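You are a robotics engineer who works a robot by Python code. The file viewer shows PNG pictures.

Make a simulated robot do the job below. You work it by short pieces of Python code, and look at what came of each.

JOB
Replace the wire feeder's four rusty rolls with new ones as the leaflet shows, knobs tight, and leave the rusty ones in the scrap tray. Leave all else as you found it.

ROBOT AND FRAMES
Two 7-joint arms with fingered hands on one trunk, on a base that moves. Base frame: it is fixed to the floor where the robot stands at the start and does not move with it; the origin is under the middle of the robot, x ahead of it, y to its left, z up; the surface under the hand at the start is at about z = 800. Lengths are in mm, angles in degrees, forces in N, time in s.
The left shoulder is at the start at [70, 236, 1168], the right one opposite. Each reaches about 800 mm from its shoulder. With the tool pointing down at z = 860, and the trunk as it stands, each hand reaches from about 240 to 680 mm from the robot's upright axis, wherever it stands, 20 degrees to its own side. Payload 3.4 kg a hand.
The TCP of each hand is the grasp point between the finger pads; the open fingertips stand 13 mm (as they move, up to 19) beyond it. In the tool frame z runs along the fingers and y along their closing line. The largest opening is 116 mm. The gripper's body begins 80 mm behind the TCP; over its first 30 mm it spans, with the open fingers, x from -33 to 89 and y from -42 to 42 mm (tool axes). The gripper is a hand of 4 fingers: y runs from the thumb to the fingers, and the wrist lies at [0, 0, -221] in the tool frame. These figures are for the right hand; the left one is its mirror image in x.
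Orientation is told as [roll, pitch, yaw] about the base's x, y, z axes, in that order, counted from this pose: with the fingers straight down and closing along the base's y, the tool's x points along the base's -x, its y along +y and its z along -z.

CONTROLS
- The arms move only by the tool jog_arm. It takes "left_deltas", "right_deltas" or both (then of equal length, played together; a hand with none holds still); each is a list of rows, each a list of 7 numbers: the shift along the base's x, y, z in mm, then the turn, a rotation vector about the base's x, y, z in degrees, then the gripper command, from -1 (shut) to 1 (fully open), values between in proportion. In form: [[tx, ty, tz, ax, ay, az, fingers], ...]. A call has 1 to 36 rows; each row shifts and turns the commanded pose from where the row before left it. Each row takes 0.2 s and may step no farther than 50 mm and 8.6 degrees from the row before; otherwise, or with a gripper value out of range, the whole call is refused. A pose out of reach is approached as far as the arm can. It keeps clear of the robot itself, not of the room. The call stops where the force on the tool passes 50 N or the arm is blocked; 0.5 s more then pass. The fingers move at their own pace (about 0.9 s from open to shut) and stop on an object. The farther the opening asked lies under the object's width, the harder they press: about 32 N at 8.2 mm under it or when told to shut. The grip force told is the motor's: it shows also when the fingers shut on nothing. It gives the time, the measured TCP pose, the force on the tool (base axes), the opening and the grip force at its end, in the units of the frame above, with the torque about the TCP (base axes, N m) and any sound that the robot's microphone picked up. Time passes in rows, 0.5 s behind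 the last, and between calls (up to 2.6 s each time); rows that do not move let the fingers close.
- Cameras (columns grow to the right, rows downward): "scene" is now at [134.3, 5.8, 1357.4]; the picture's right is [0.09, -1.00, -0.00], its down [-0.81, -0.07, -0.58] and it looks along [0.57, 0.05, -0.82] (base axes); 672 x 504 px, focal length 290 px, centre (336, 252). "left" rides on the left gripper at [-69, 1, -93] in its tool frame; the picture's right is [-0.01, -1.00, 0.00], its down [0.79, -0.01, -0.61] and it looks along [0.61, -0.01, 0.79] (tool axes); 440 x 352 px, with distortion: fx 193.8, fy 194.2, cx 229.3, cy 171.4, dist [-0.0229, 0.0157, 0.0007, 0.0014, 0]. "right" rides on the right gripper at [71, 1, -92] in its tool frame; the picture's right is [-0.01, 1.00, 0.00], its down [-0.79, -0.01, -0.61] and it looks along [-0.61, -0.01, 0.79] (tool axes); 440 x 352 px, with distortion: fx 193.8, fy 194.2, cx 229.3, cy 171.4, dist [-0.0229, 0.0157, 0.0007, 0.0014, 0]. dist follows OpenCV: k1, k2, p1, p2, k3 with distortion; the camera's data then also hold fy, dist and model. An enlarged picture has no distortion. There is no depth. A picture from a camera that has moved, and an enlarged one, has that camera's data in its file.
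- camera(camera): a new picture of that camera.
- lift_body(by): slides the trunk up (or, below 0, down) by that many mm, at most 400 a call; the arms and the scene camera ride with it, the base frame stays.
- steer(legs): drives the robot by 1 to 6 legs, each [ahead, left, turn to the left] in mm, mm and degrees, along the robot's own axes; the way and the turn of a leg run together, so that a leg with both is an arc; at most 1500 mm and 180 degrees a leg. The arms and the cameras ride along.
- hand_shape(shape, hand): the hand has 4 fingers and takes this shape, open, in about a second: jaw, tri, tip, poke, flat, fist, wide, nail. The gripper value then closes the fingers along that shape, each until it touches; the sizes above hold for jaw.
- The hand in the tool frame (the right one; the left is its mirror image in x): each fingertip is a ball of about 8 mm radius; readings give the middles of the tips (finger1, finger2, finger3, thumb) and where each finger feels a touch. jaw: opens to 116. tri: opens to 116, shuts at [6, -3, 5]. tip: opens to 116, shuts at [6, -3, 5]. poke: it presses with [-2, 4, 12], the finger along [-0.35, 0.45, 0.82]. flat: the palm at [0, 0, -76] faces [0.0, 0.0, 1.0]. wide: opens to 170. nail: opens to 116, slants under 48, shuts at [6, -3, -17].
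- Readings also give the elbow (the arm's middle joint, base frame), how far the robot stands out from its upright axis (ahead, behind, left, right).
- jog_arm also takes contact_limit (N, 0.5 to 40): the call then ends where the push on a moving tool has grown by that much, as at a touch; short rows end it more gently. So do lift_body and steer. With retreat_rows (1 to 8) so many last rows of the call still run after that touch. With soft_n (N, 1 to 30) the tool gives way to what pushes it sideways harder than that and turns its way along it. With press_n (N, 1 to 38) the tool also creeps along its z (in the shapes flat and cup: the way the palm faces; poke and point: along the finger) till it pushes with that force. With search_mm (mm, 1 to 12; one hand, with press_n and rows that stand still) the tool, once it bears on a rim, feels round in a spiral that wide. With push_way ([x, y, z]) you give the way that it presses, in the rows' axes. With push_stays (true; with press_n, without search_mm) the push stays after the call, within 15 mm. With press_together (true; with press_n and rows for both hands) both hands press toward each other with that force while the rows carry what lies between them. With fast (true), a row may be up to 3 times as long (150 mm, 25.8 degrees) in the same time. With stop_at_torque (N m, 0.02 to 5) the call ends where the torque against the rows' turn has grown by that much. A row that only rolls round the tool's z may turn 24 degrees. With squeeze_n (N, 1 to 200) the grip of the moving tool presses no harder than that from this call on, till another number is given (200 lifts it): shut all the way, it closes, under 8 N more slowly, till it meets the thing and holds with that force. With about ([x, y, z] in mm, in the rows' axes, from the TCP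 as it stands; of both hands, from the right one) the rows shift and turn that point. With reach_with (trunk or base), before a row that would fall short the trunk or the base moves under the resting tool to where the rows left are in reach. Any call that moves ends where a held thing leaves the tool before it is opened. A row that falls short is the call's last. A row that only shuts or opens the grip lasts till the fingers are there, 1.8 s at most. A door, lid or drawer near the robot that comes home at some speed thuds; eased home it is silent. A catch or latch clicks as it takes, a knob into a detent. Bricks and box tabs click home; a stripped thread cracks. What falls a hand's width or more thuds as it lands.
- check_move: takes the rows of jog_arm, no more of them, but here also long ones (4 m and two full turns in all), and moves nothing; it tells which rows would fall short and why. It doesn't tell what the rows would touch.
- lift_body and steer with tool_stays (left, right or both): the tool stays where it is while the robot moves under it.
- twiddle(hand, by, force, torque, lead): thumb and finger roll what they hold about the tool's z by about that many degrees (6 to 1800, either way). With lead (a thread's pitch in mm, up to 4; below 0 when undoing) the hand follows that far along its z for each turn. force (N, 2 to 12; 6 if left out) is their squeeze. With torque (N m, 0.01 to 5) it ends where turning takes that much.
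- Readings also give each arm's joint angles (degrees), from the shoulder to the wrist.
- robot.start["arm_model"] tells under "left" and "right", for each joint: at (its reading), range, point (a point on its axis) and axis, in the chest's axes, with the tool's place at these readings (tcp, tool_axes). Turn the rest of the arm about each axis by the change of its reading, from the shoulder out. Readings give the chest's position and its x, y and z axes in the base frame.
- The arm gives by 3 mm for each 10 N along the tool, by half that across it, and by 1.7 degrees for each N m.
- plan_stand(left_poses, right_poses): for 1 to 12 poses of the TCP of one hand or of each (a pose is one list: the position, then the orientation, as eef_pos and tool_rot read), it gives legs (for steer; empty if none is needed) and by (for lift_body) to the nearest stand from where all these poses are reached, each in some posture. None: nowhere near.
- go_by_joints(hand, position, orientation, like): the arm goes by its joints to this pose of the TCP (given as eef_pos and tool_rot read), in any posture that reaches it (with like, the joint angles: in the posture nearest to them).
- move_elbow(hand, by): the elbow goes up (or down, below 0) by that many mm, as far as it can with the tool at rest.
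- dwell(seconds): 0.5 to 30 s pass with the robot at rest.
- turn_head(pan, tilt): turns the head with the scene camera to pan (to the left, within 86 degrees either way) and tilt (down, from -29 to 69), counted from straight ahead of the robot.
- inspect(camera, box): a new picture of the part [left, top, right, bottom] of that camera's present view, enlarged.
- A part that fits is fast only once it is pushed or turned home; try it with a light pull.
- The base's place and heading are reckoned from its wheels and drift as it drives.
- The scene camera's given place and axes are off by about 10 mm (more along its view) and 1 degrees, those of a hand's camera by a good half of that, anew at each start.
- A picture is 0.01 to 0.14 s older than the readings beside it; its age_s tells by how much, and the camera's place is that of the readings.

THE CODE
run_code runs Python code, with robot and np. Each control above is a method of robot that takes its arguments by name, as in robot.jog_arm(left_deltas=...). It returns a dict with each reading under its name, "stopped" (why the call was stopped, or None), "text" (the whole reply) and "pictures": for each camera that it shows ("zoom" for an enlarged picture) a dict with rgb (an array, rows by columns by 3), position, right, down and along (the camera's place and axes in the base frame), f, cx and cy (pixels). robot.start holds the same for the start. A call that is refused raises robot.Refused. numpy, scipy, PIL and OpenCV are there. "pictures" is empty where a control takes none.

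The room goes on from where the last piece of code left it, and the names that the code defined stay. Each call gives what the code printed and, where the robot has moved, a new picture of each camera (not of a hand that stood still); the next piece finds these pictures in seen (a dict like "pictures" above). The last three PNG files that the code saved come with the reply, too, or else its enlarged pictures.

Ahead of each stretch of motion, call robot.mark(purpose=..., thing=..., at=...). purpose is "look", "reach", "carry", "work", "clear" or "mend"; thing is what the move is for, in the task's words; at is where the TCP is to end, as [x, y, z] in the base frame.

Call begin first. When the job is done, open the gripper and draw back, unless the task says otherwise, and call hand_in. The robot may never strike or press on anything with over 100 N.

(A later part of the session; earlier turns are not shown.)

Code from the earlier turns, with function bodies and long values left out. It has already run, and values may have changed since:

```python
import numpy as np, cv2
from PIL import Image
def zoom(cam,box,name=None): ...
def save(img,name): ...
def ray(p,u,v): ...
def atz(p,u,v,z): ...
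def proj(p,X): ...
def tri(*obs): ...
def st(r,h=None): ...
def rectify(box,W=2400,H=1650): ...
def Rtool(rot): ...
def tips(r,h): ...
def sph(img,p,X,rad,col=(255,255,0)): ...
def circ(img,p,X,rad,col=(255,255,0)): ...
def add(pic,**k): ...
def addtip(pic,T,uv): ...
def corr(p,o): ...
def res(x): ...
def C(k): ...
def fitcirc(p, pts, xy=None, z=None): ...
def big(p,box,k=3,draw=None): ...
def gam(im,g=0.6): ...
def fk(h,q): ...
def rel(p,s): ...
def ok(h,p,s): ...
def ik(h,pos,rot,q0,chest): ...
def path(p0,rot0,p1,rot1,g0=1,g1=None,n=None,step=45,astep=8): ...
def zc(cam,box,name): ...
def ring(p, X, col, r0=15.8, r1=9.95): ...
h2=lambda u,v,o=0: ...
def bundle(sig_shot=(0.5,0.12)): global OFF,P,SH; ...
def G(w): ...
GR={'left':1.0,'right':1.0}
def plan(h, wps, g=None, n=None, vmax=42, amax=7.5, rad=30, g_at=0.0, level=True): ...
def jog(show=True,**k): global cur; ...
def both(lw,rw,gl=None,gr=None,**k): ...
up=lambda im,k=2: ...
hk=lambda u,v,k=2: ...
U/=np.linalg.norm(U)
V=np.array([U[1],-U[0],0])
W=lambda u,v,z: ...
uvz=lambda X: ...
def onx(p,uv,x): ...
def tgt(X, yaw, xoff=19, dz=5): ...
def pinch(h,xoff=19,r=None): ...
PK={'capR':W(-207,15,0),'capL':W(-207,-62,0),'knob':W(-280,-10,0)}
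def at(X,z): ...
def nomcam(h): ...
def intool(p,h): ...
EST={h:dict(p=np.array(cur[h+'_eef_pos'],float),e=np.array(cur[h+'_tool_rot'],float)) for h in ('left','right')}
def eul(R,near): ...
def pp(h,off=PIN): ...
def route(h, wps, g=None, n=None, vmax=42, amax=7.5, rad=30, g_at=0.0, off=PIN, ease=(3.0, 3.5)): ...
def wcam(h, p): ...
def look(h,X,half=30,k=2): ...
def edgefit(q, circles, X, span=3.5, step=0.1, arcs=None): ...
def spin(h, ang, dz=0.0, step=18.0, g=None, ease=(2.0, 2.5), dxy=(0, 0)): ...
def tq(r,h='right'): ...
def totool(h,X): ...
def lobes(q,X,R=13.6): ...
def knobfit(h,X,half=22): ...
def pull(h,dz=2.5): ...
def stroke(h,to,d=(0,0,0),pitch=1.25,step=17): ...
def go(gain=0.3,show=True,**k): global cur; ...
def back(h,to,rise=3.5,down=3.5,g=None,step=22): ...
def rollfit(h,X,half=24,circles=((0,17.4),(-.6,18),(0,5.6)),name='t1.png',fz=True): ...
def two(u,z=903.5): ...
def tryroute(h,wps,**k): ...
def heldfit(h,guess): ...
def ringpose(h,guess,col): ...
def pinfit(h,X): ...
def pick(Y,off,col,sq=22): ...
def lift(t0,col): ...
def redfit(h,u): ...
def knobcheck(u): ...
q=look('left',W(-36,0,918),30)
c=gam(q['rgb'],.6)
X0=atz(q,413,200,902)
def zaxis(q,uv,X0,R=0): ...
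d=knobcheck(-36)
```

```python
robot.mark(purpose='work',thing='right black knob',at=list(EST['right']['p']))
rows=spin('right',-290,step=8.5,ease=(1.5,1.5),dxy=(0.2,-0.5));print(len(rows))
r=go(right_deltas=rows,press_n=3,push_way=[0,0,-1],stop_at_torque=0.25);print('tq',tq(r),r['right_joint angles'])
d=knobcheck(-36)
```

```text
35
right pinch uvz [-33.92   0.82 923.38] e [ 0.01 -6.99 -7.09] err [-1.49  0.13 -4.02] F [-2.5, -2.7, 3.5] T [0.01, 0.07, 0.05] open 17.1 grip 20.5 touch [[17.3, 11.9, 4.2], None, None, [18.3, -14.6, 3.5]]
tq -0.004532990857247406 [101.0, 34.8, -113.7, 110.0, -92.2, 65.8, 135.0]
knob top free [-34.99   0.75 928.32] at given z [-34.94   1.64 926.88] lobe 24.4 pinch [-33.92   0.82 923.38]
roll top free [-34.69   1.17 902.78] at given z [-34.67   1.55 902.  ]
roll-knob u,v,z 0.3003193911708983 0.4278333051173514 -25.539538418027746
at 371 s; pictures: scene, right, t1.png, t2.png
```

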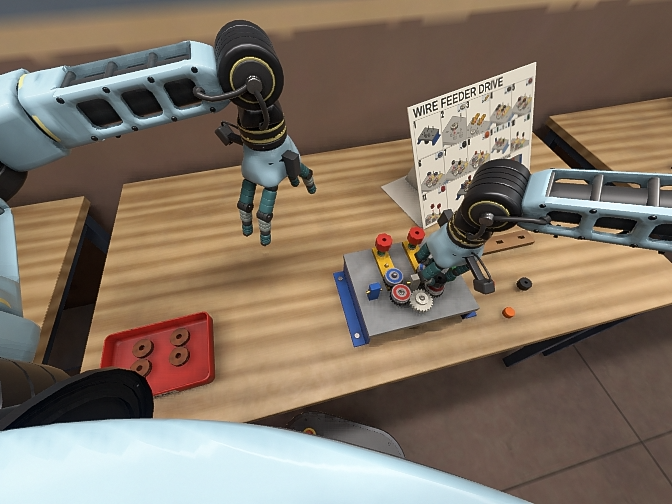

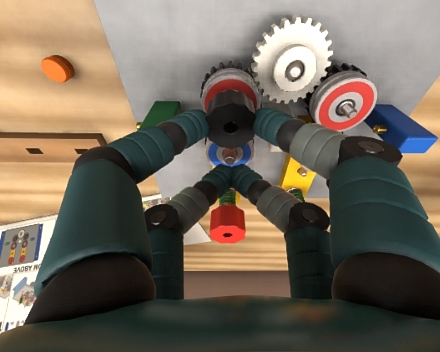

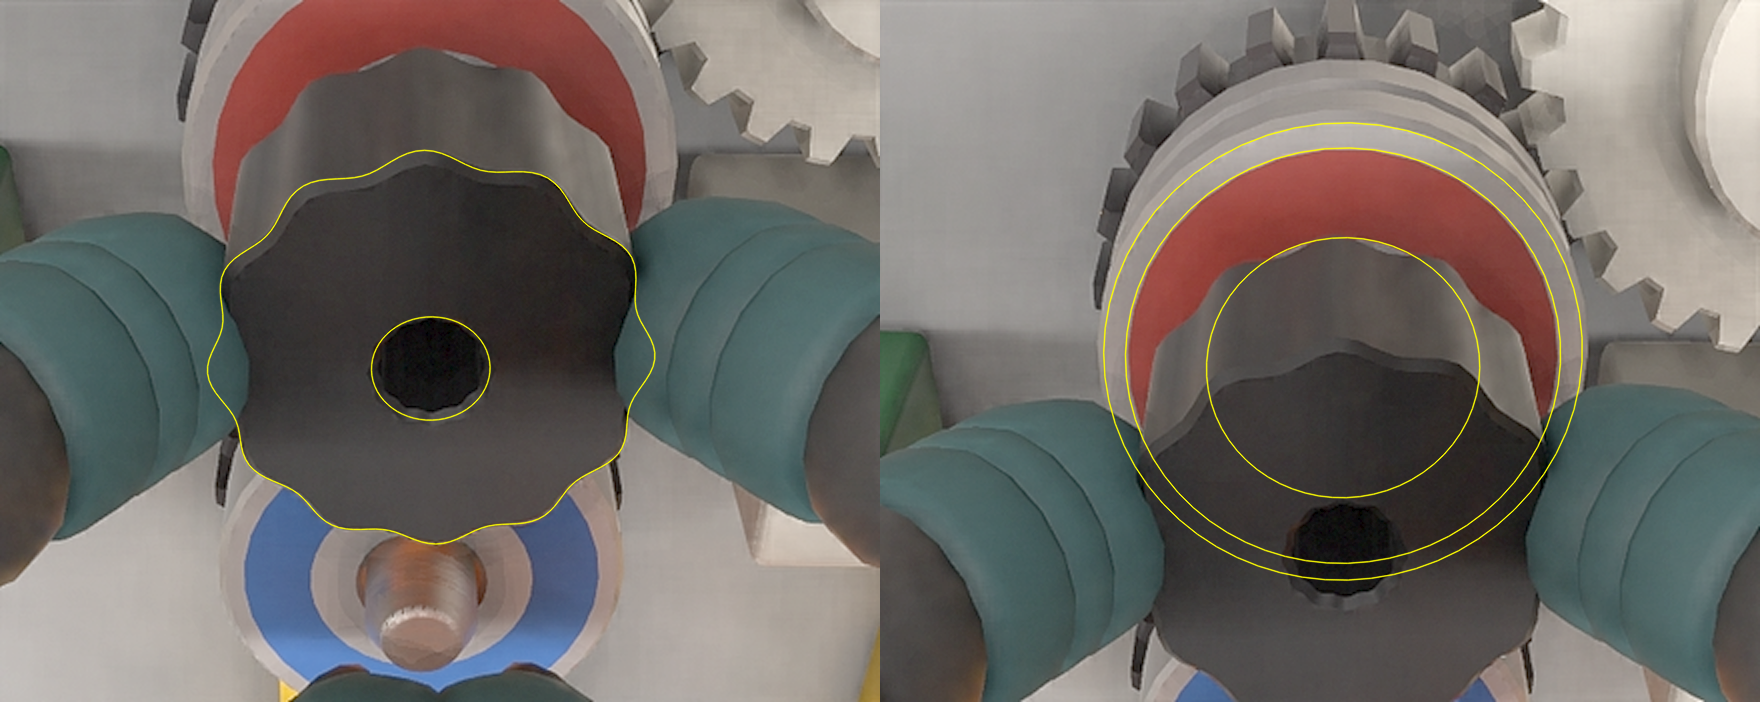

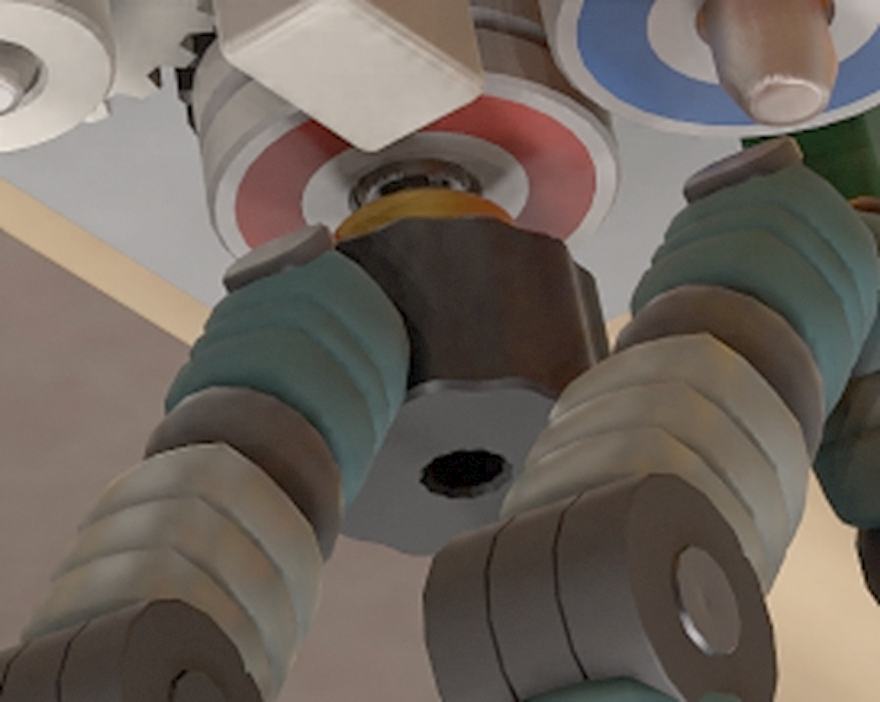

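```python
fz=pull('right',4.0);print('pull',fz)
def swing(h,to,z,tilt,rise=1.0,g=None):
    g=G(35) if g is None else g
    go(**{h+'_deltas':[[0,0,rise*.4,0,0,0,g],[0,0,rise*.6,0,0,0,g]]},show=False)
    p=pp(h);y0=EST[h]['e'][2];s=np.sign(to-y0)
    rows=route(h,[(p,tilt,to-s*25),(at(p,z),tilt,to)],amax=21,vmax=42,rad=0.1,ease=(2,2.5))
    return go(**{h+'_deltas':rows+[[0,0,0,0,0,0,g]]},fast=True)
T2=-9.5
if fz<-2:
    r=swing('right',282,924.6,T2,rise=0.3);print(r['right_joint angles'])
    Y,Yz=knobfit('right',W(-36,0,928.3))
```

```text
right pinch uvz [-33.92   0.82 927.38] e [ 0.01 -6.99 -7.09] err [-1.64 -0.07 -0.51] F [-1.11, -1.88, -4.23] T [-0.05, -0.08, 0.04] open 17.0 grip 19.9 touch [[17.5, 11.9, 3.9], None, None, [18.2, -15.0, 3.3]]
pull -4.23
right pinch uvz [-33.35   0.39 924.76] e [  0.    -9.59 281.97] err [0.01 0.16 0.63] F [0.7, 0.2, -0.6] T [-0.01, 0.04, 0.0] open 34.0 grip 0.0 touch None
[99.0, 32.8, -111.1, 110.4, -97.4, 76.7, -150.6]
knob top free [-35.74   1.58 927.57] at given z [-35.27   1.38 928.3 ] lobe 23.9 pinch [-33.35   0.39 924.76]
at 378 s; pictures: scene, right, t1.png
```

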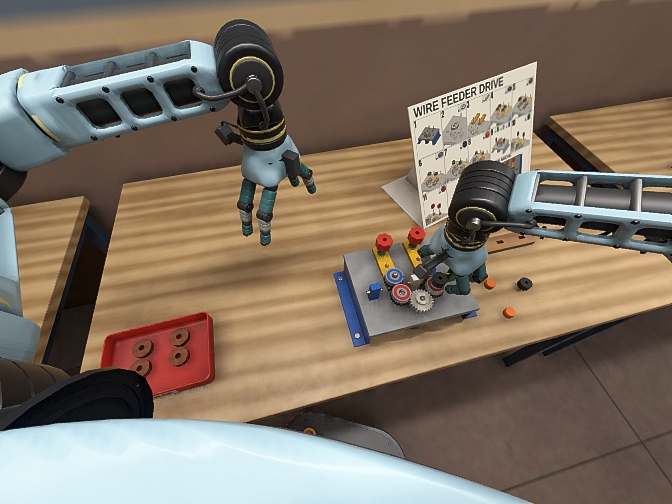

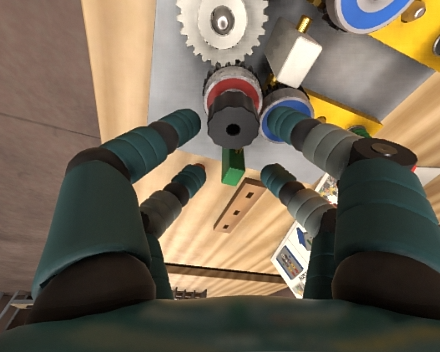

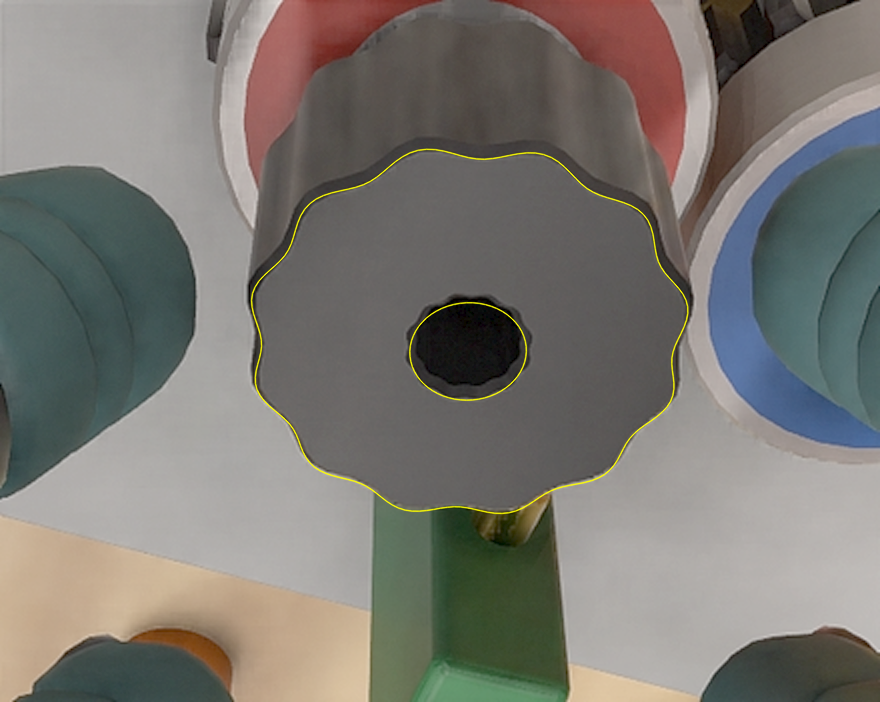

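```python
def drive(h,to,d,step=15):
    go(**{h+'_deltas':[[*map(float,d),0,0,0,-1]]+[[0,0,0,0,0,0,-1]]*3},show=False)
    a=to-EST[h]['e'][2]
    r=go(**{h+'_deltas':spin(h,a,dz=1.0*a/360,step=step)},fast=True,stop_at_torque=0.2);print('tq',tq(r));return r
zt=928.2;done=290
for i in range(2):
    d=(Yz-pp('right'))*.65;d[2]=0;assert np.linalg.norm(d)<2.5
    y0=EST['right']['e'][2];r=drive('right',-12,d);done+=y0-EST['right']['e'][2];zt-=(y0-EST['right']['e'][2])/360
    print('turns',done/360)
    if r['stopped']:break
    r=swing('right',282,zt-3.6,T2,rise=3.0)
    Y,Yz=knobfit('right',W(-36,0,zt))
q=look('left',W(-36,0,918),30);save(gam(q['rgb'],.6),'t2.png')
```

```text
right pinch uvz [-35.26   0.71 923.44] e [  0.    -9.64 -12.03] err [-1.53 -0.47 -0.26] F [-4.2, 1.3, 0.1] T [-0.01, -0.09, 0.04] open 16.8 grip 19.3 touch [[16.6, 13.3, 5.1], None, None, [16.8, -15.1, 4.2]]
tq 0.04708760919982603
turns 1.6222222222222222
right pinch uvz [-35.1    0.1  924.22] e [  0.    -9.5  282.06] err [-0.09  1.43  1.45] F [0.2, 0.0, 1.2] T [0.01, -0.01, 0.0] open 35.7 grip 0.0 touch None
knob top free [-34.07   1.18 927.64] at given z [-34.23   1.25 927.38] lobe 1.4 pinch [-35.1    0.1  924.22]
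right pinch uvz [-34.92   0.57 923.94] e [  0.06  -9.47 -12.03] err [-1.32 -1.54  1.15] F [-1.7, -1.0, 0.0] T [-0.03, 0.03, 0.03] open 15.8 grip 20.0 touch [[18.5, 14.5, 3.8], None, None, [17.8, -14.1, 3.6]]
tq 0.006118628455594577
turns 2.439138888888887
right pinch uvz [-35.12   0.99 923.04] e [  0.06  -9.53 281.97] err [0.28 0.1  0.27] F [0.3, 0.0, 0.0] T [0.02, -0.01, 0.01] open 33.9 grip 0.1 touch None
knob top free [-35.53   1.33 925.95] at given z [-35.15   1.17 926.57] lobe 13.7 pinch [-35.12   0.99 923.04]
at 400 s; pictures: scene, t1.png, t2.png
```

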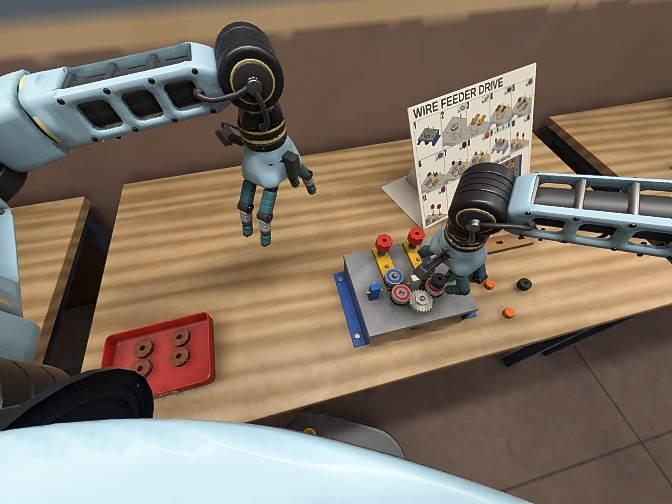

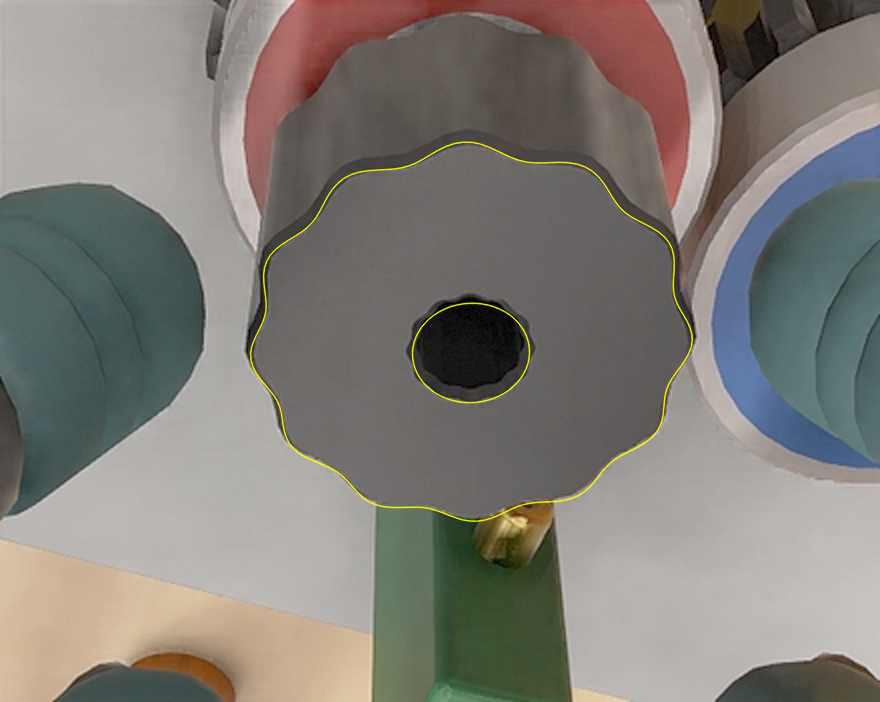

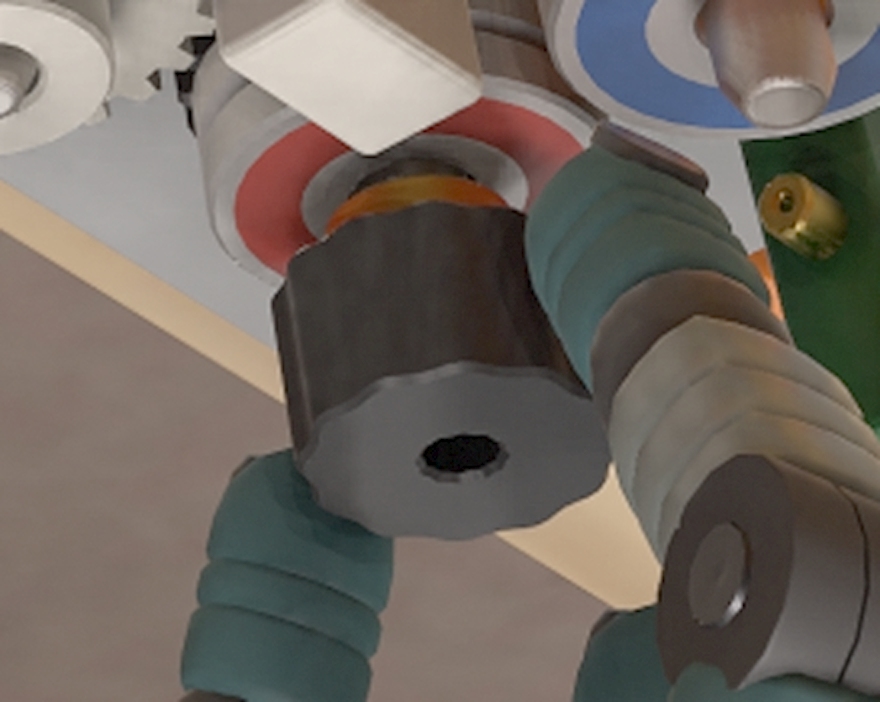

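```python
zt=926.3
for i in range(2):
    d=(Yz-pp('right'))*.65;d[2]=0;assert np.linalg.norm(d)<2.5
    y0=EST['right']['e'][2];r=drive('right',-12,d,step=13);done+=y0-EST['right']['e'][2];zt-=(y0-EST['right']['e'][2])/360
    print('turns',done/360)
    if r['stopped'] or tq(r)>0.13 or i==1:break
    r=swing('right',282,zt-3.4,T2,rise=3.0)
    Y,Yz=knobfit('right',W(-36,0,zt))
Y,Yz=knobfit('right',W(-36,0,zt))
q=look('left',W(-36,0,918),30);save(gam(q['rgb'],.6),'t2.png')
```

```text
right pinch uvz [-34.55   1.87 921.66] e [  0.11  -9.68 -12.12] err [ 0.8   1.34 -0.2 ] F [-4.0, -0.4, 0.2] T [-0.02, -0.07, 0.05] open 17.0 grip 20.6 touch [[18.4, 12.1, 4.6], None, None, [19.1, -15.8, 4.4]]
tq 0.027942864552327574
turns 3.256055555555553
right pinch uvz [-34.64   2.49 922.58] e [ -0.09  -9.5  282.09] err [ 1.13 -2.11  1.65] F [-0.2, -0.1, -0.2] T [-0.01, 0.01, 0.02] open 35.6 grip 0.0 touch None
knob top free [-36.37   1.29 923.39] at given z [-35.07   0.79 925.48] lobe 18.7 pinch [-34.64   2.49 922.58]
right pinch uvz [-34.72   1.14 922.05] e [ -0.08  -9.47 -11.88] err [-0.34  0.94  0.57] F [0.9, 2.1, 0.1] T [0.06, -0.02, 0.2] open 15.7 grip 19.5 touch [[18.9, 13.3, 4.0], None, None, [18.0, -13.9, 4.1]]
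tq 0.24013953129979804
turns 4.072638888888886
knob top free [-34.99  -0.75 925.33] at given z [-35.    -0.31 924.67] lobe 17.4 pinch [-34.72   1.14 922.05]
at 419 s; pictures: scene, right, t1.png, t2.png
```

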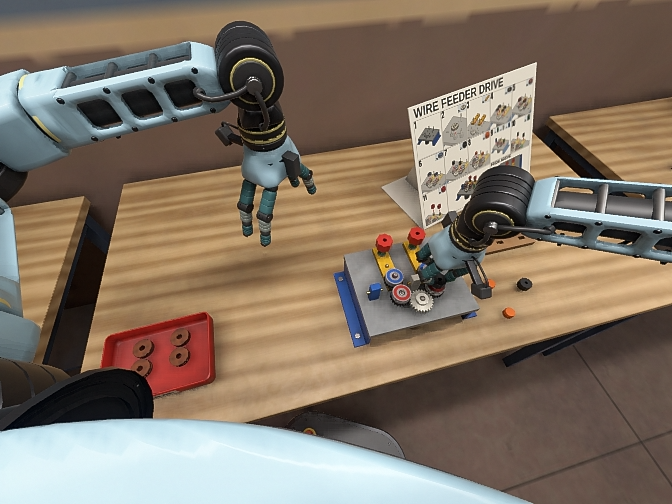

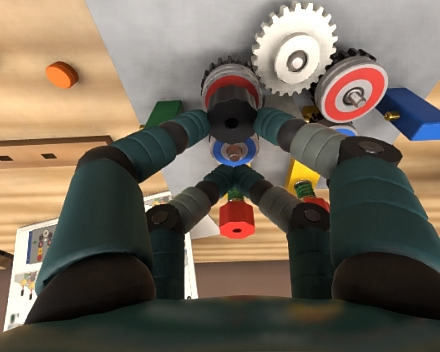

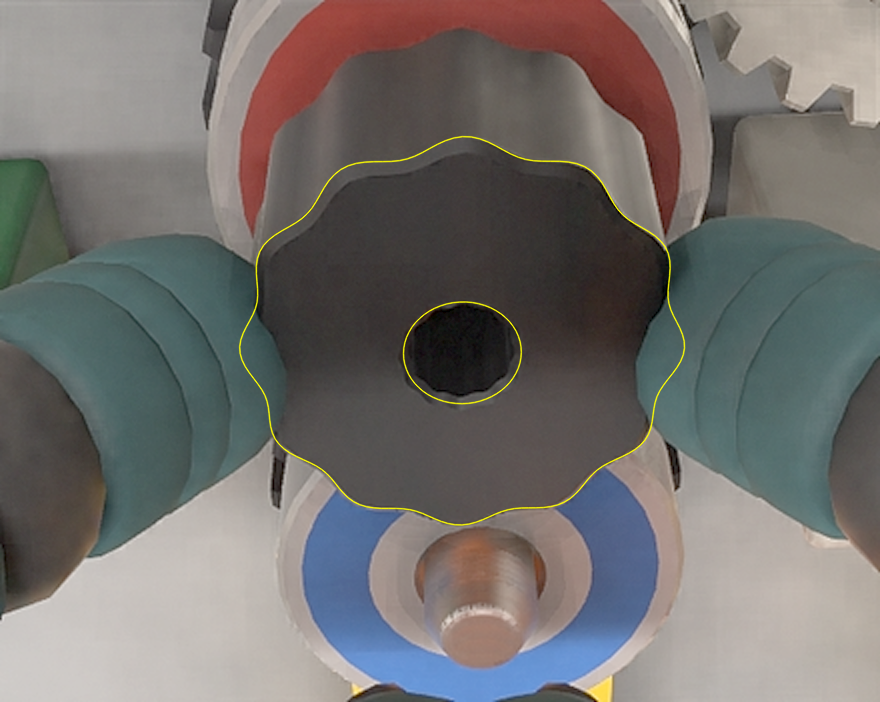

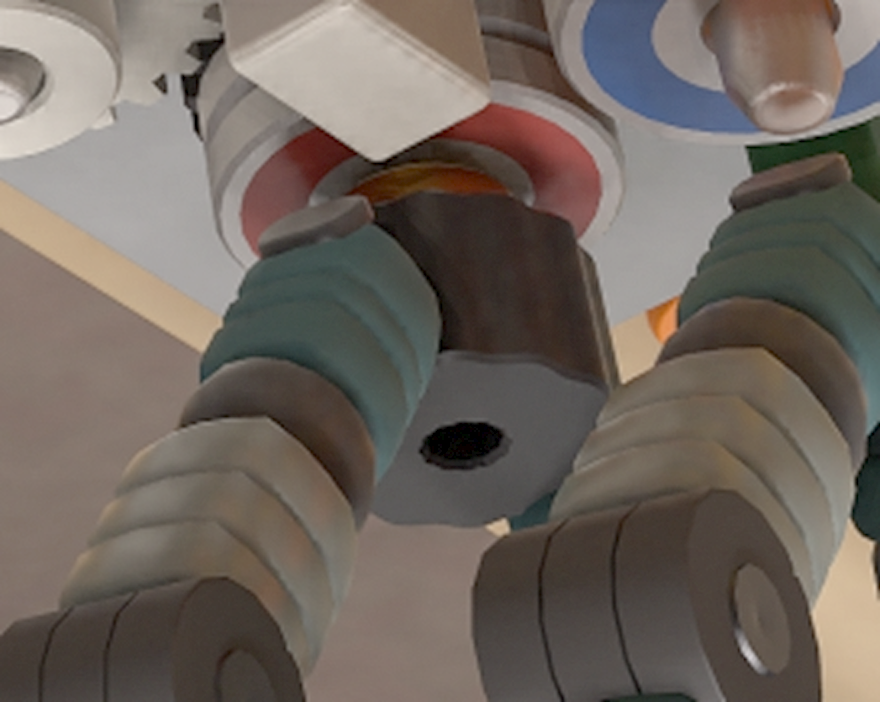

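```python
r=go(right_deltas=[[0,0,0,0,0,0,-1]]*2+spin('right',-13,step=2.5,ease=(1,1))+[[0,0,0,0,0,0,-1]]*2,squeeze_n=200,stop_at_torque=0.2);print('tq',tq(r),r['right_joint angles'])
Y,Yz=knobfit('right',W(-36,0,zt))
```

```text
right pinch uvz [-34.51   1.21 922.26] e [ -0.05  -9.45 -23.19] err [0.32 0.61 0.7 ] F [0.6, 0.9, -0.7] T [0.02, 0.01, 0.37] open 15.6 grip 32.0 touch [[18.9, 12.6, 3.7], None, None, [18.5, -14.8, 3.2]]
  | stopped in row 9 (right hand): the torque grew by the amount asked; the commanded pose is now the measured one
tq 0.3890595473181733 [98.1, 36.5, -110.9, 112.2, -98.9, 68.2, 153.8]
knob top free [-34.93   0.03 925.4 ] at given z [-35.04   0.5  924.67] lobe 12.5 pinch [-34.51   1.21 922.26]
at 421 s; pictures: scene, right, t1.png
```

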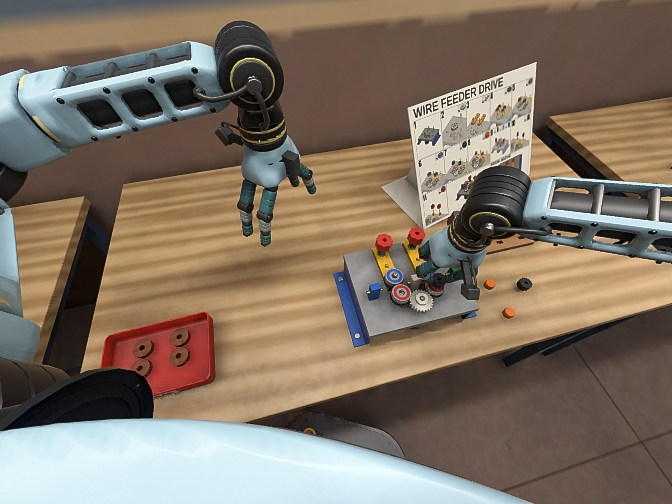

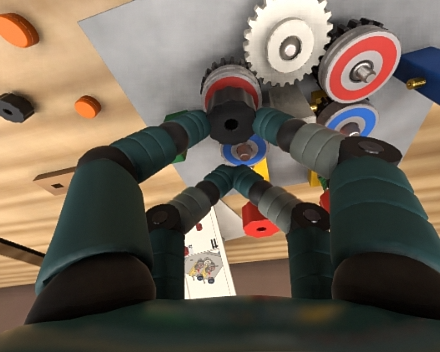

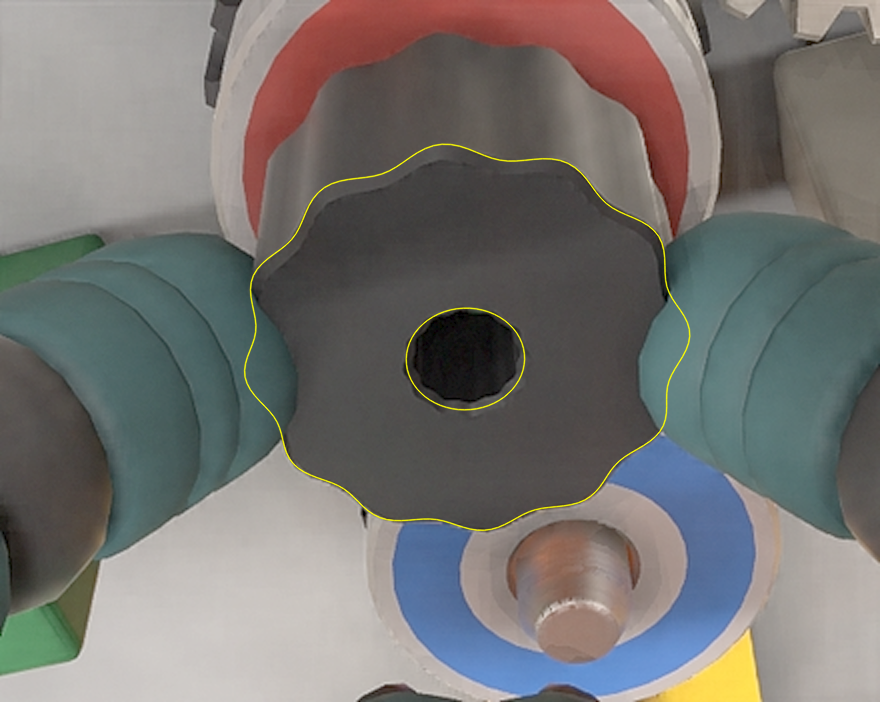

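```python
r=go(right_deltas=spin('right',-11,step=2,ease=(1,1))+[[0,0,0,0,0,0,-1]]*2,stop_at_torque=0.17);print('tq',tq(r),r['right_joint angles'])
Y,Yz=knobfit('right',W(-36,0,zt))
```

```text
right pinch uvz [-34.94   0.98 922.16] e [ -0.01  -9.37 -27.22] err [-0.94 -1.33 -0.41] F [-0.6, 2.2, 0.9] T [-0.01, 0.02, 0.46] open 15.8 grip 31.9 touch [[17.5, 12.7, 4.0], None, None, [18.0, -15.3, 3.1]]
  | stopped in row 4 (right hand): the torque grew by the amount asked; the commanded pose is now the measured one
tq 0.4901618373012289 [97.9, 36.3, -110.6, 112.1, -99.1, 69.1, 157.8]
knob top free [-35.3   -0.37 926.18] at given z [-35.6    0.59 924.67] lobe 12.5 pinch [-34.94   0.98 922.16]
at 423 s; pictures: scene, right, t1.png
```

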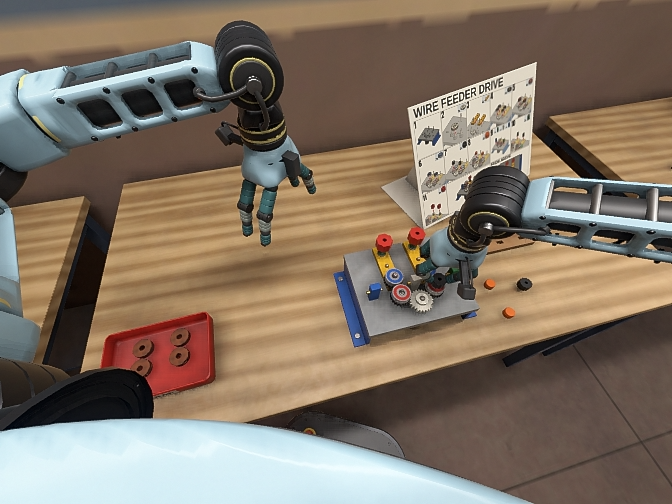

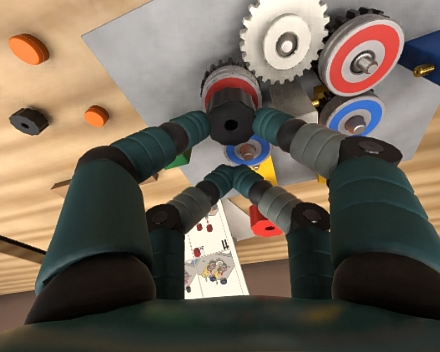

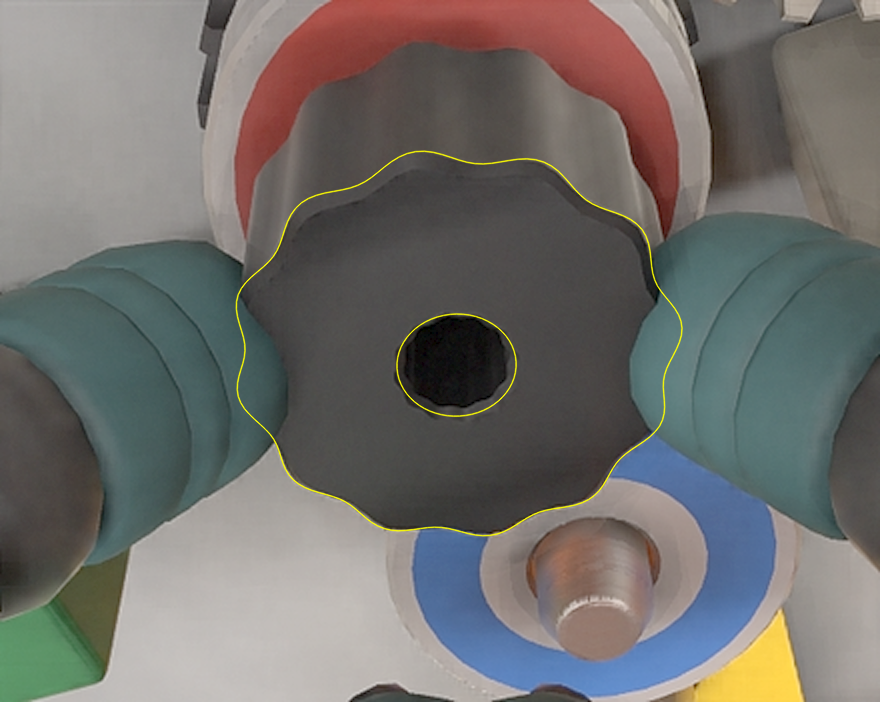

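```python
robot.mark(purpose='clear',thing='right black knob',at=list(EST['right']['p']+[0,0,40]))
go(right_deltas=[[0,0,0.5,0,0,0,G(37)],[0,0,1.5,0,0,0,G(37)]],show=False)
KP=at(PK['knobL'],818);robot.mark(purpose='reach',thing='left black knob',at=list(KP+[0,0,7]))
rows=route('right',[(pp('right')+[0,0,36],T2,-22),(W(-265,-10,950),T2,110),(KP+[0,0,18],T2,140)],g=G(41),g_at=.3,rad=35,amax=8.3)
t=robot.check_move(right_deltas=rows)['text'];print(len(rows),t[:100]);assert t.startswith('every')
r=go(right_deltas=rows)
Y,Yz=knobfit('right',KP+[0,0,3.5])
p=zc('scene',[360,222,472,316],'t');save(gam(p['rgb'],.8),'t2.png')
```

```text
23 every row is in reach
right fingertips at the last pose, as now bent (base frame): [[291.0, -477.0, 
right pinch uvz [-279.72  -10.33  836.19] e [ -0.03  -9.59 139.73] err [-0.81 -1.42  0.73] F [0.2, 0.5, 0.1] T [0.0, 0.0, -0.02] open 41.7 grip 0.0 touch None
knob top free [-280.39   -6.57  821.03] at given z [-280.51   -6.36  821.5 ] lobe 4.4 pinch [-279.72  -10.33  836.19]
at 430 s; pictures: scene, right, t1.png, t2.png
```

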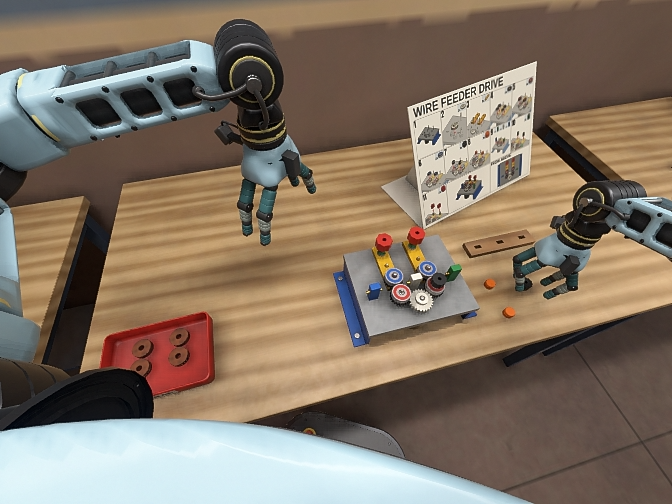

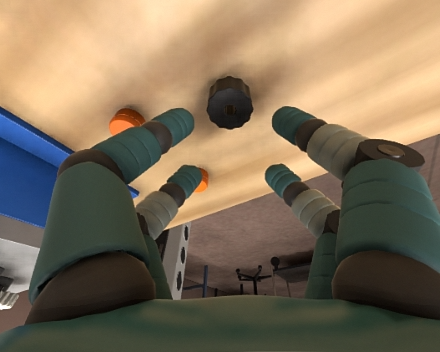

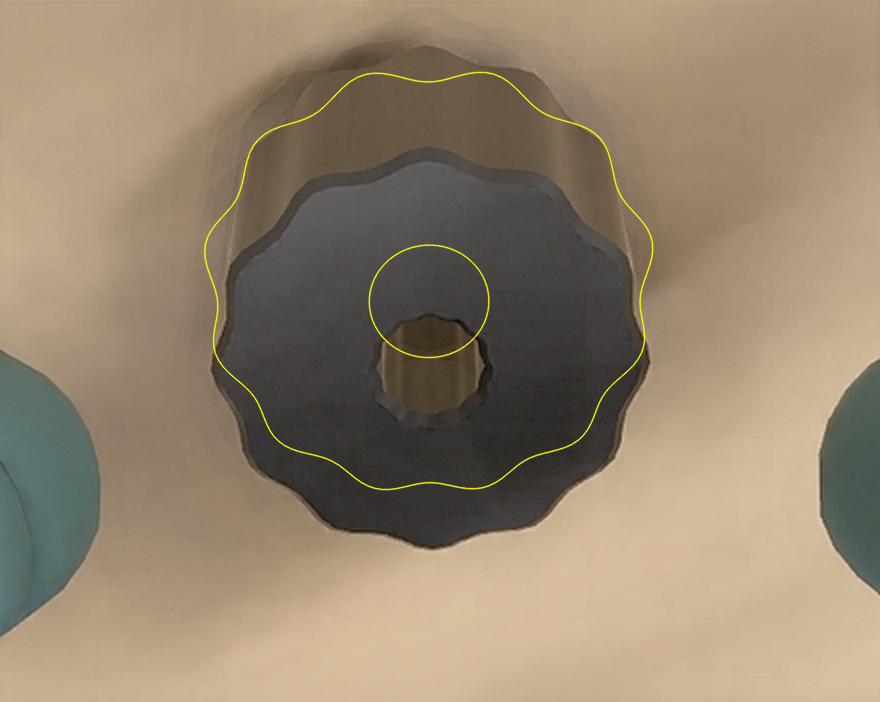

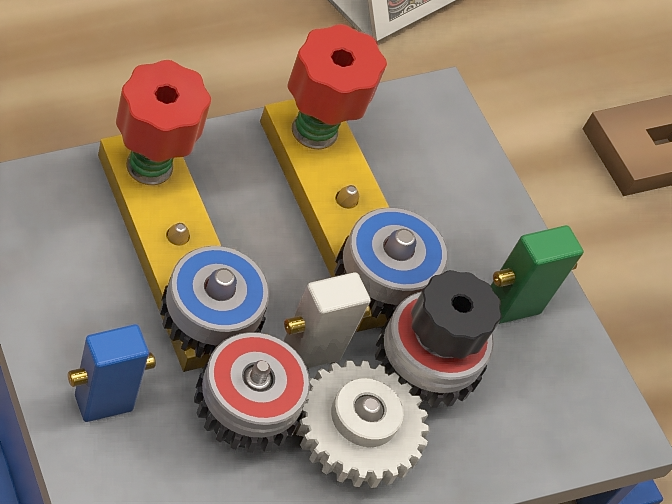

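```python
def knobfit(h,X,half=22):
    from scipy.ndimage import map_coordinates
    from scipy.optimize import minimize
    q=look(h,X,half);M=np.array([q['right'],q['down'],q['along']]);t=np.radians(np.arange(0,360,3.))
    G3=cv2.GaussianBlur(np.sqrt(q['rgb'].astype(np.float32)),(0,0),1.2)
    def samp(Y,r):
        c=(Y+np.c_[r*np.cos(t),r*np.sin(t),0*t]-q['position'])@M.T;uv=c[:,:2]/c[:,2:]*q['f']+[q['cx'],q['cy']]
        return np.array([map_coordinates(G3[...,i],[uv[:,1],uv[:,0]],order=1,mode='nearest') for i in range(3)]).T
    ed=lambda Y,a,b,c:np.minimum(np.linalg.norm(samp(Y,a)-samp(Y,b),axis=1),c).sum()
    def sc(x):
        Y=np.array(X)+x[:3];lo=13.55+.45*np.cos(12*(t-np.radians(x[3])));return ed(Y-[0,0,.4],lo+.2,lo-.2,1.5)+.7*ed(Y,4.1,3.0,1.5)
    gr=np.arange(-4,4.01,.4);c=[(a,b) for a in gr for b in gr]
    s=[ed(np.array(X)+[a,b,0],4.4,2.8,1.5)+ed(np.array(X)+[a,b,0],14.4,12.7,1.5) for a,b in c];a,b=c[int(np.argmax(s))]
    best=min((minimize(lambda x:-sc(x),[a,b,0,ph],method='Nelder-Mead',options=dict(initial_simplex=np.array([a,b,0,ph])+np.vstack([np.zeros(4),np.diag([.4,.4,1,4])]),xatol=.03,fatol=.2)) for ph in range(0,30,6)),key=lambda s:s.fun)
    Y=np.array(X)+best.x[:3];im=gam(q['rgb'],.6)
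    pts=np.array([proj(q,Y-[0,0,.4]+(13.55+.45*np.cos(12*(a-np.radians(best.x[3]))))*np.array([np.cos(a),np.sin(a),0])) for a in np.radians(np.arange(0,360,2.))])
    cv2.polylines(im,[np.round(pts*16).astype(np.int32)],True,(255,255,0),1,cv2.LINE_AA,4);circ(im,q,Y,3.7)
    o=q['position'];Yz=o+(Y-o)*(X[2]-o[2])/(Y[2]-o[2])
    print('knob top free',uvz(Y),'at given z',uvz(Yz),'lobe',round(best.x[3]%30,1),'pinch',uvz(pp(h)))
    save(im,'t1.png');return Y,Yz
Y,Yz=knobfit('right',KP+[0,0,3.5]);q=look('right',KP+[0,0,3.5],22);Xm=atz(q,433,372,821);print(uvz(Xm))
assert np.linalg.norm((Y-Xm)[:2])<1.5
r=go(right_deltas=route('right',[(at((Y+Xm)/2,817),T2,140)],vmax=6),contact_limit=3)
Y,Yz=knobfit('right',at(Y,821));d=(Y+Yz)/2-pp('right');print(d);d[2]=0;assert np.linalg.norm(d)<3
r=go(right_deltas=[[*(d*.8),0,0,0,GR['right']]]+[[0,0,0,0,0,0,-1]]*7,squeeze_n=20)
Y,Yz=knobfit('right',at(Y,821))
```

```text
knob top free [-278.    -10.48  820.82] at given z [-278.19  -10.15  821.5 ] lobe 20.1 pinch [-279.72  -10.33  836.19]
[-278.12  -10.76  821.  ]
right pinch uvz [-277.91  -10.33  817.25] e [  0.03  -9.5  139.85] err [1.13 0.48 0.83] F [0.8, -0.3, 0.8] T [-0.01, -0.03, 0.01] open 41.7 grip 0.0 touch None
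knob top free [-279.84  -11.14  820.78] at given z [-279.91  -11.01  821.  ] lobe 19.7 pinch [-277.91  -10.33  817.25]
[-1.04 -1.82  3.64]
right pinch uvz [-279.15  -10.78  817.45] e [  0.05  -9.5  139.75] err [0.72 1.09 0.68] F [0.0, 0.01, 0.22] T [-0.02, 0.01, 0.02] open 18.0 grip 20.0 touch [[19.3, 12.0, 3.6], None, None, [19.3, -14.7, 3.4]]
knob top free [-278.96   -9.1   821.93] at given z [-278.65   -9.64  821.  ] lobe 19.4 pinch [-279.15  -10.78  817.45]
at 435 s; pictures: scene, right, t1.png
```

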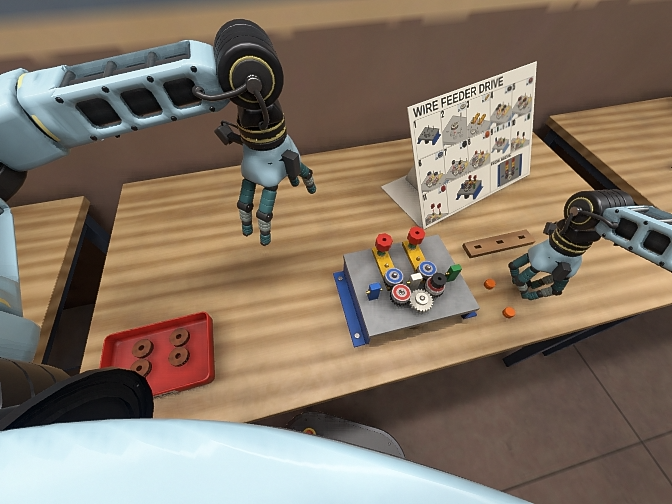

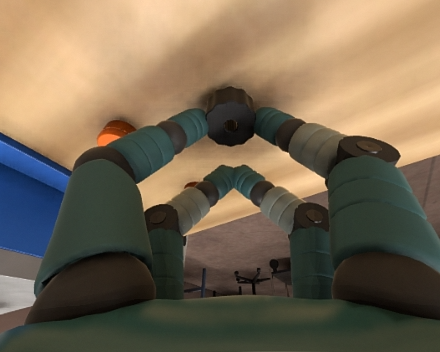

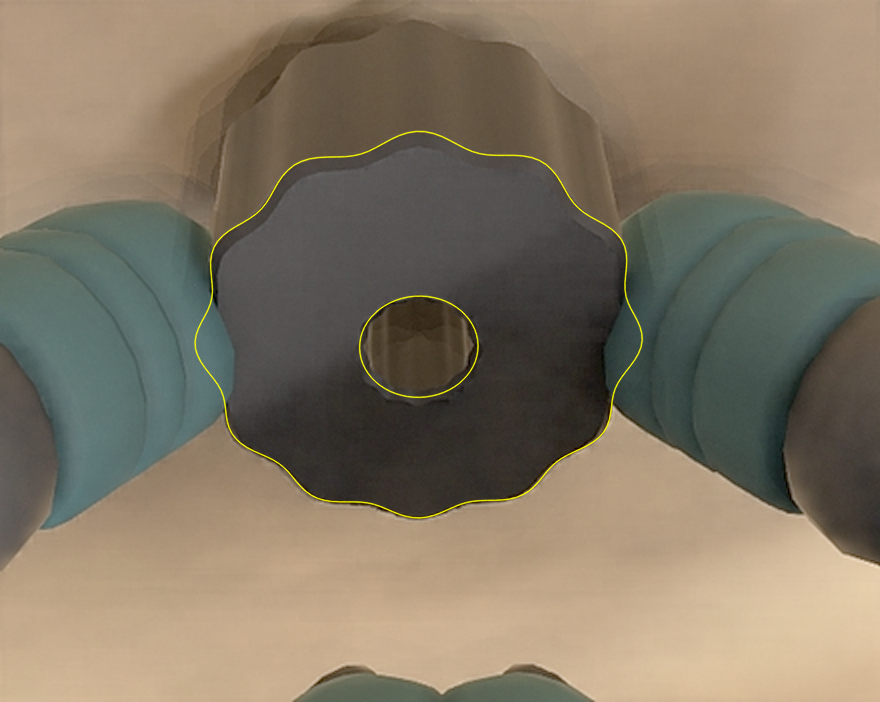

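```python
robot.mark(purpose='carry',thing='left black knob',at=list(W(36,0,932)))
rows=route('right',[(pp('right')+[0,0,40],T2,146),(W(-240,-8,962),T2,175),(W(30,0,966),T2,280),(W(37,0,939),T2,287)],rad=25,amax=8.3,ease=(4,3.5))
t=robot.check_move(right_deltas=rows)['text'];print(len(rows),t[:100]);assert t.startswith('every')
r=go(right_deltas=rows);print(r['right_joint angles'])
```

```text
21 every row is in reach
right fingertips at the last pose, as now bent (base frame): [[385.0, -140.0, 
right pinch uvz [ 37.27   0.27 939.05] e [ -0.03  -9.38 286.94] err [0.99 0.68 0.03] F [-0.2, 0.0, -1.0] T [0.01, 0.03, 0.01] open 18.0 grip 19.7 touch [[19.3, 11.7, 4.1], None, None, [18.8, -15.7, 3.2]]
[95.1, 23.6, -104.2, 110.4, -97.7, 82.1, -146.1]
at 440 s; pictures: scene, right
```

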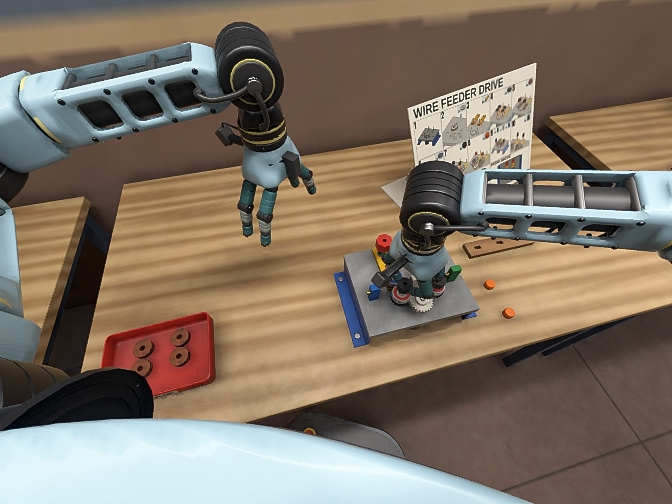

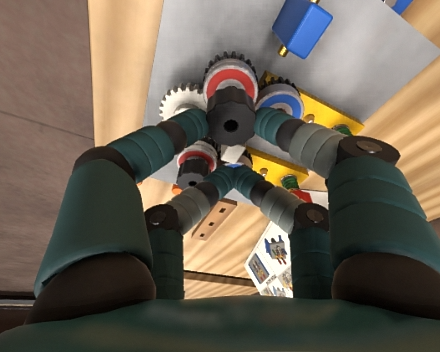

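```python
d=knobcheck(36)
```

```text
knob top free [ 36.54  -0.33 941.74] at given z [ 37.03  -0.57 942.55] lobe 17.3 pinch [ 37.27   0.27 939.05]
roll top free [ 36.11   0.02 903.3 ] at given z [ 35.56   0.3  902.  ]
roll-knob u,v,z -0.4370304977863401 0.34785174773311967 -38.435915169356576
at 440 s; pictures: t1.png, t2.png
```

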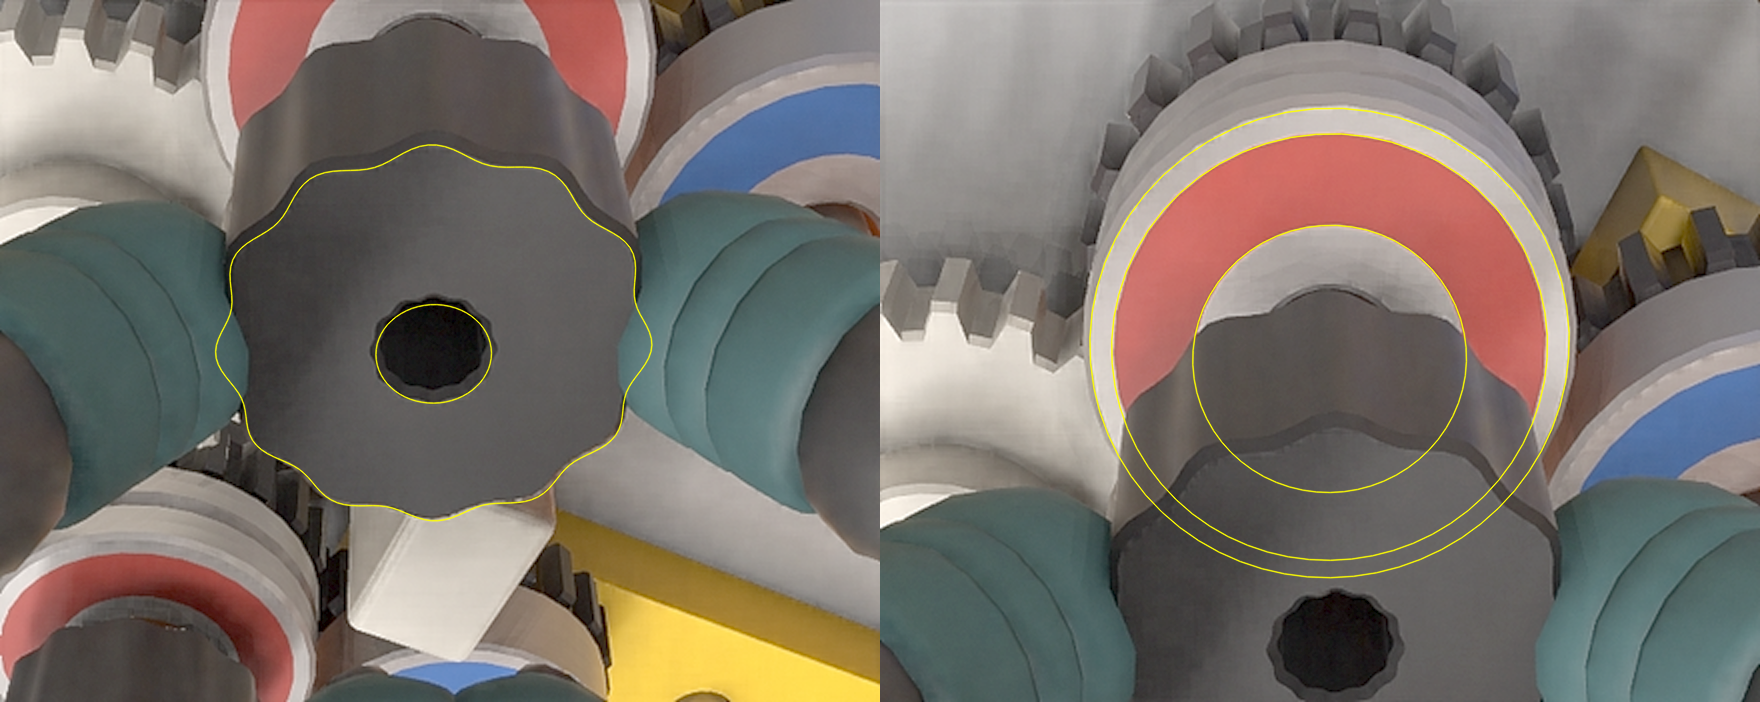

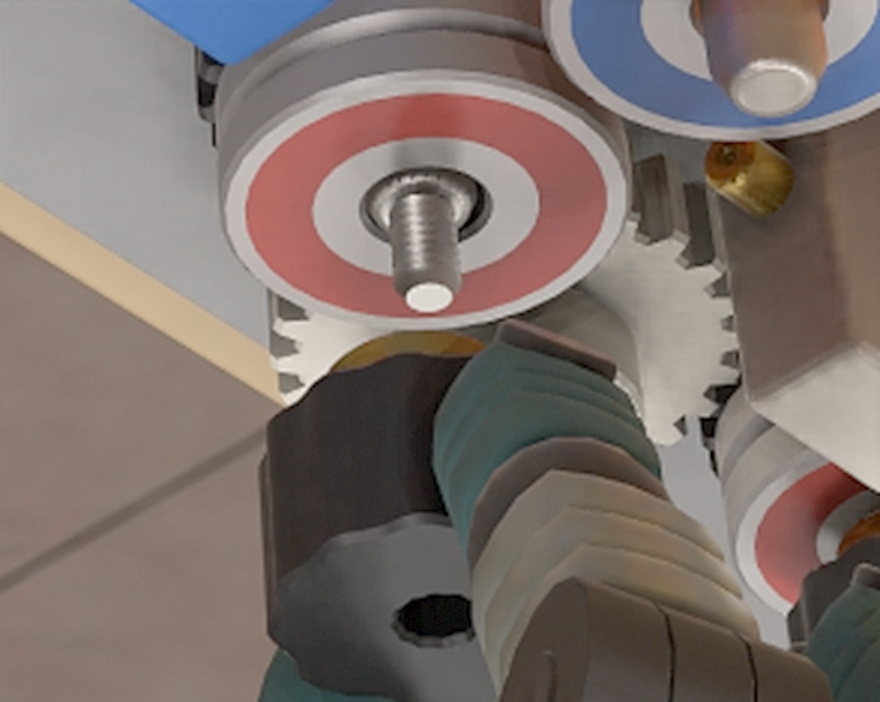

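```python
d=-0.8*U+0.6*V
r=go(right_deltas=[[*(d*w+[0,0,-z]),0,0,0,-1] for w,z in ((.6,2),(.4,2),(0,1.5),(0,1.5),(0,1.2),(0,1.2),(0,1.2),(0,1.2),(0,1.2))],contact_limit=3)
d=knobcheck(36)
```

```text
right pinch uvz [ 36.46   0.79 929.42] e [ -0.05  -9.3  286.9 ] err [-0.27 -0.04 -0.04] F [0.6, 0.4, 0.8] T [0.03, 0.01, 0.01] open 18.1 grip 19.9 touch [[18.9, 12.1, 4.2], None, None, [18.4, -14.9, 3.3]]
  | stopped in row 9 (right hand): the force on the tool changed by as much as was asked; the commanded pose now lies on the row's line, as far along as the tool got
knob top free [ 37.18  -0.71 933.83] at given z [ 36.64  -0.44 932.92] lobe 16.8 pinch [ 36.46   0.79 929.42]
roll top free [ 37.1    1.21 902.1 ] at given z [ 37.06   1.23 902.  ]
roll-knob u,v,z -0.07475465336307015 1.9170577312636838 -31.732195670851866
at 443 s; pictures: scene, right, t1.png, t2.png
```

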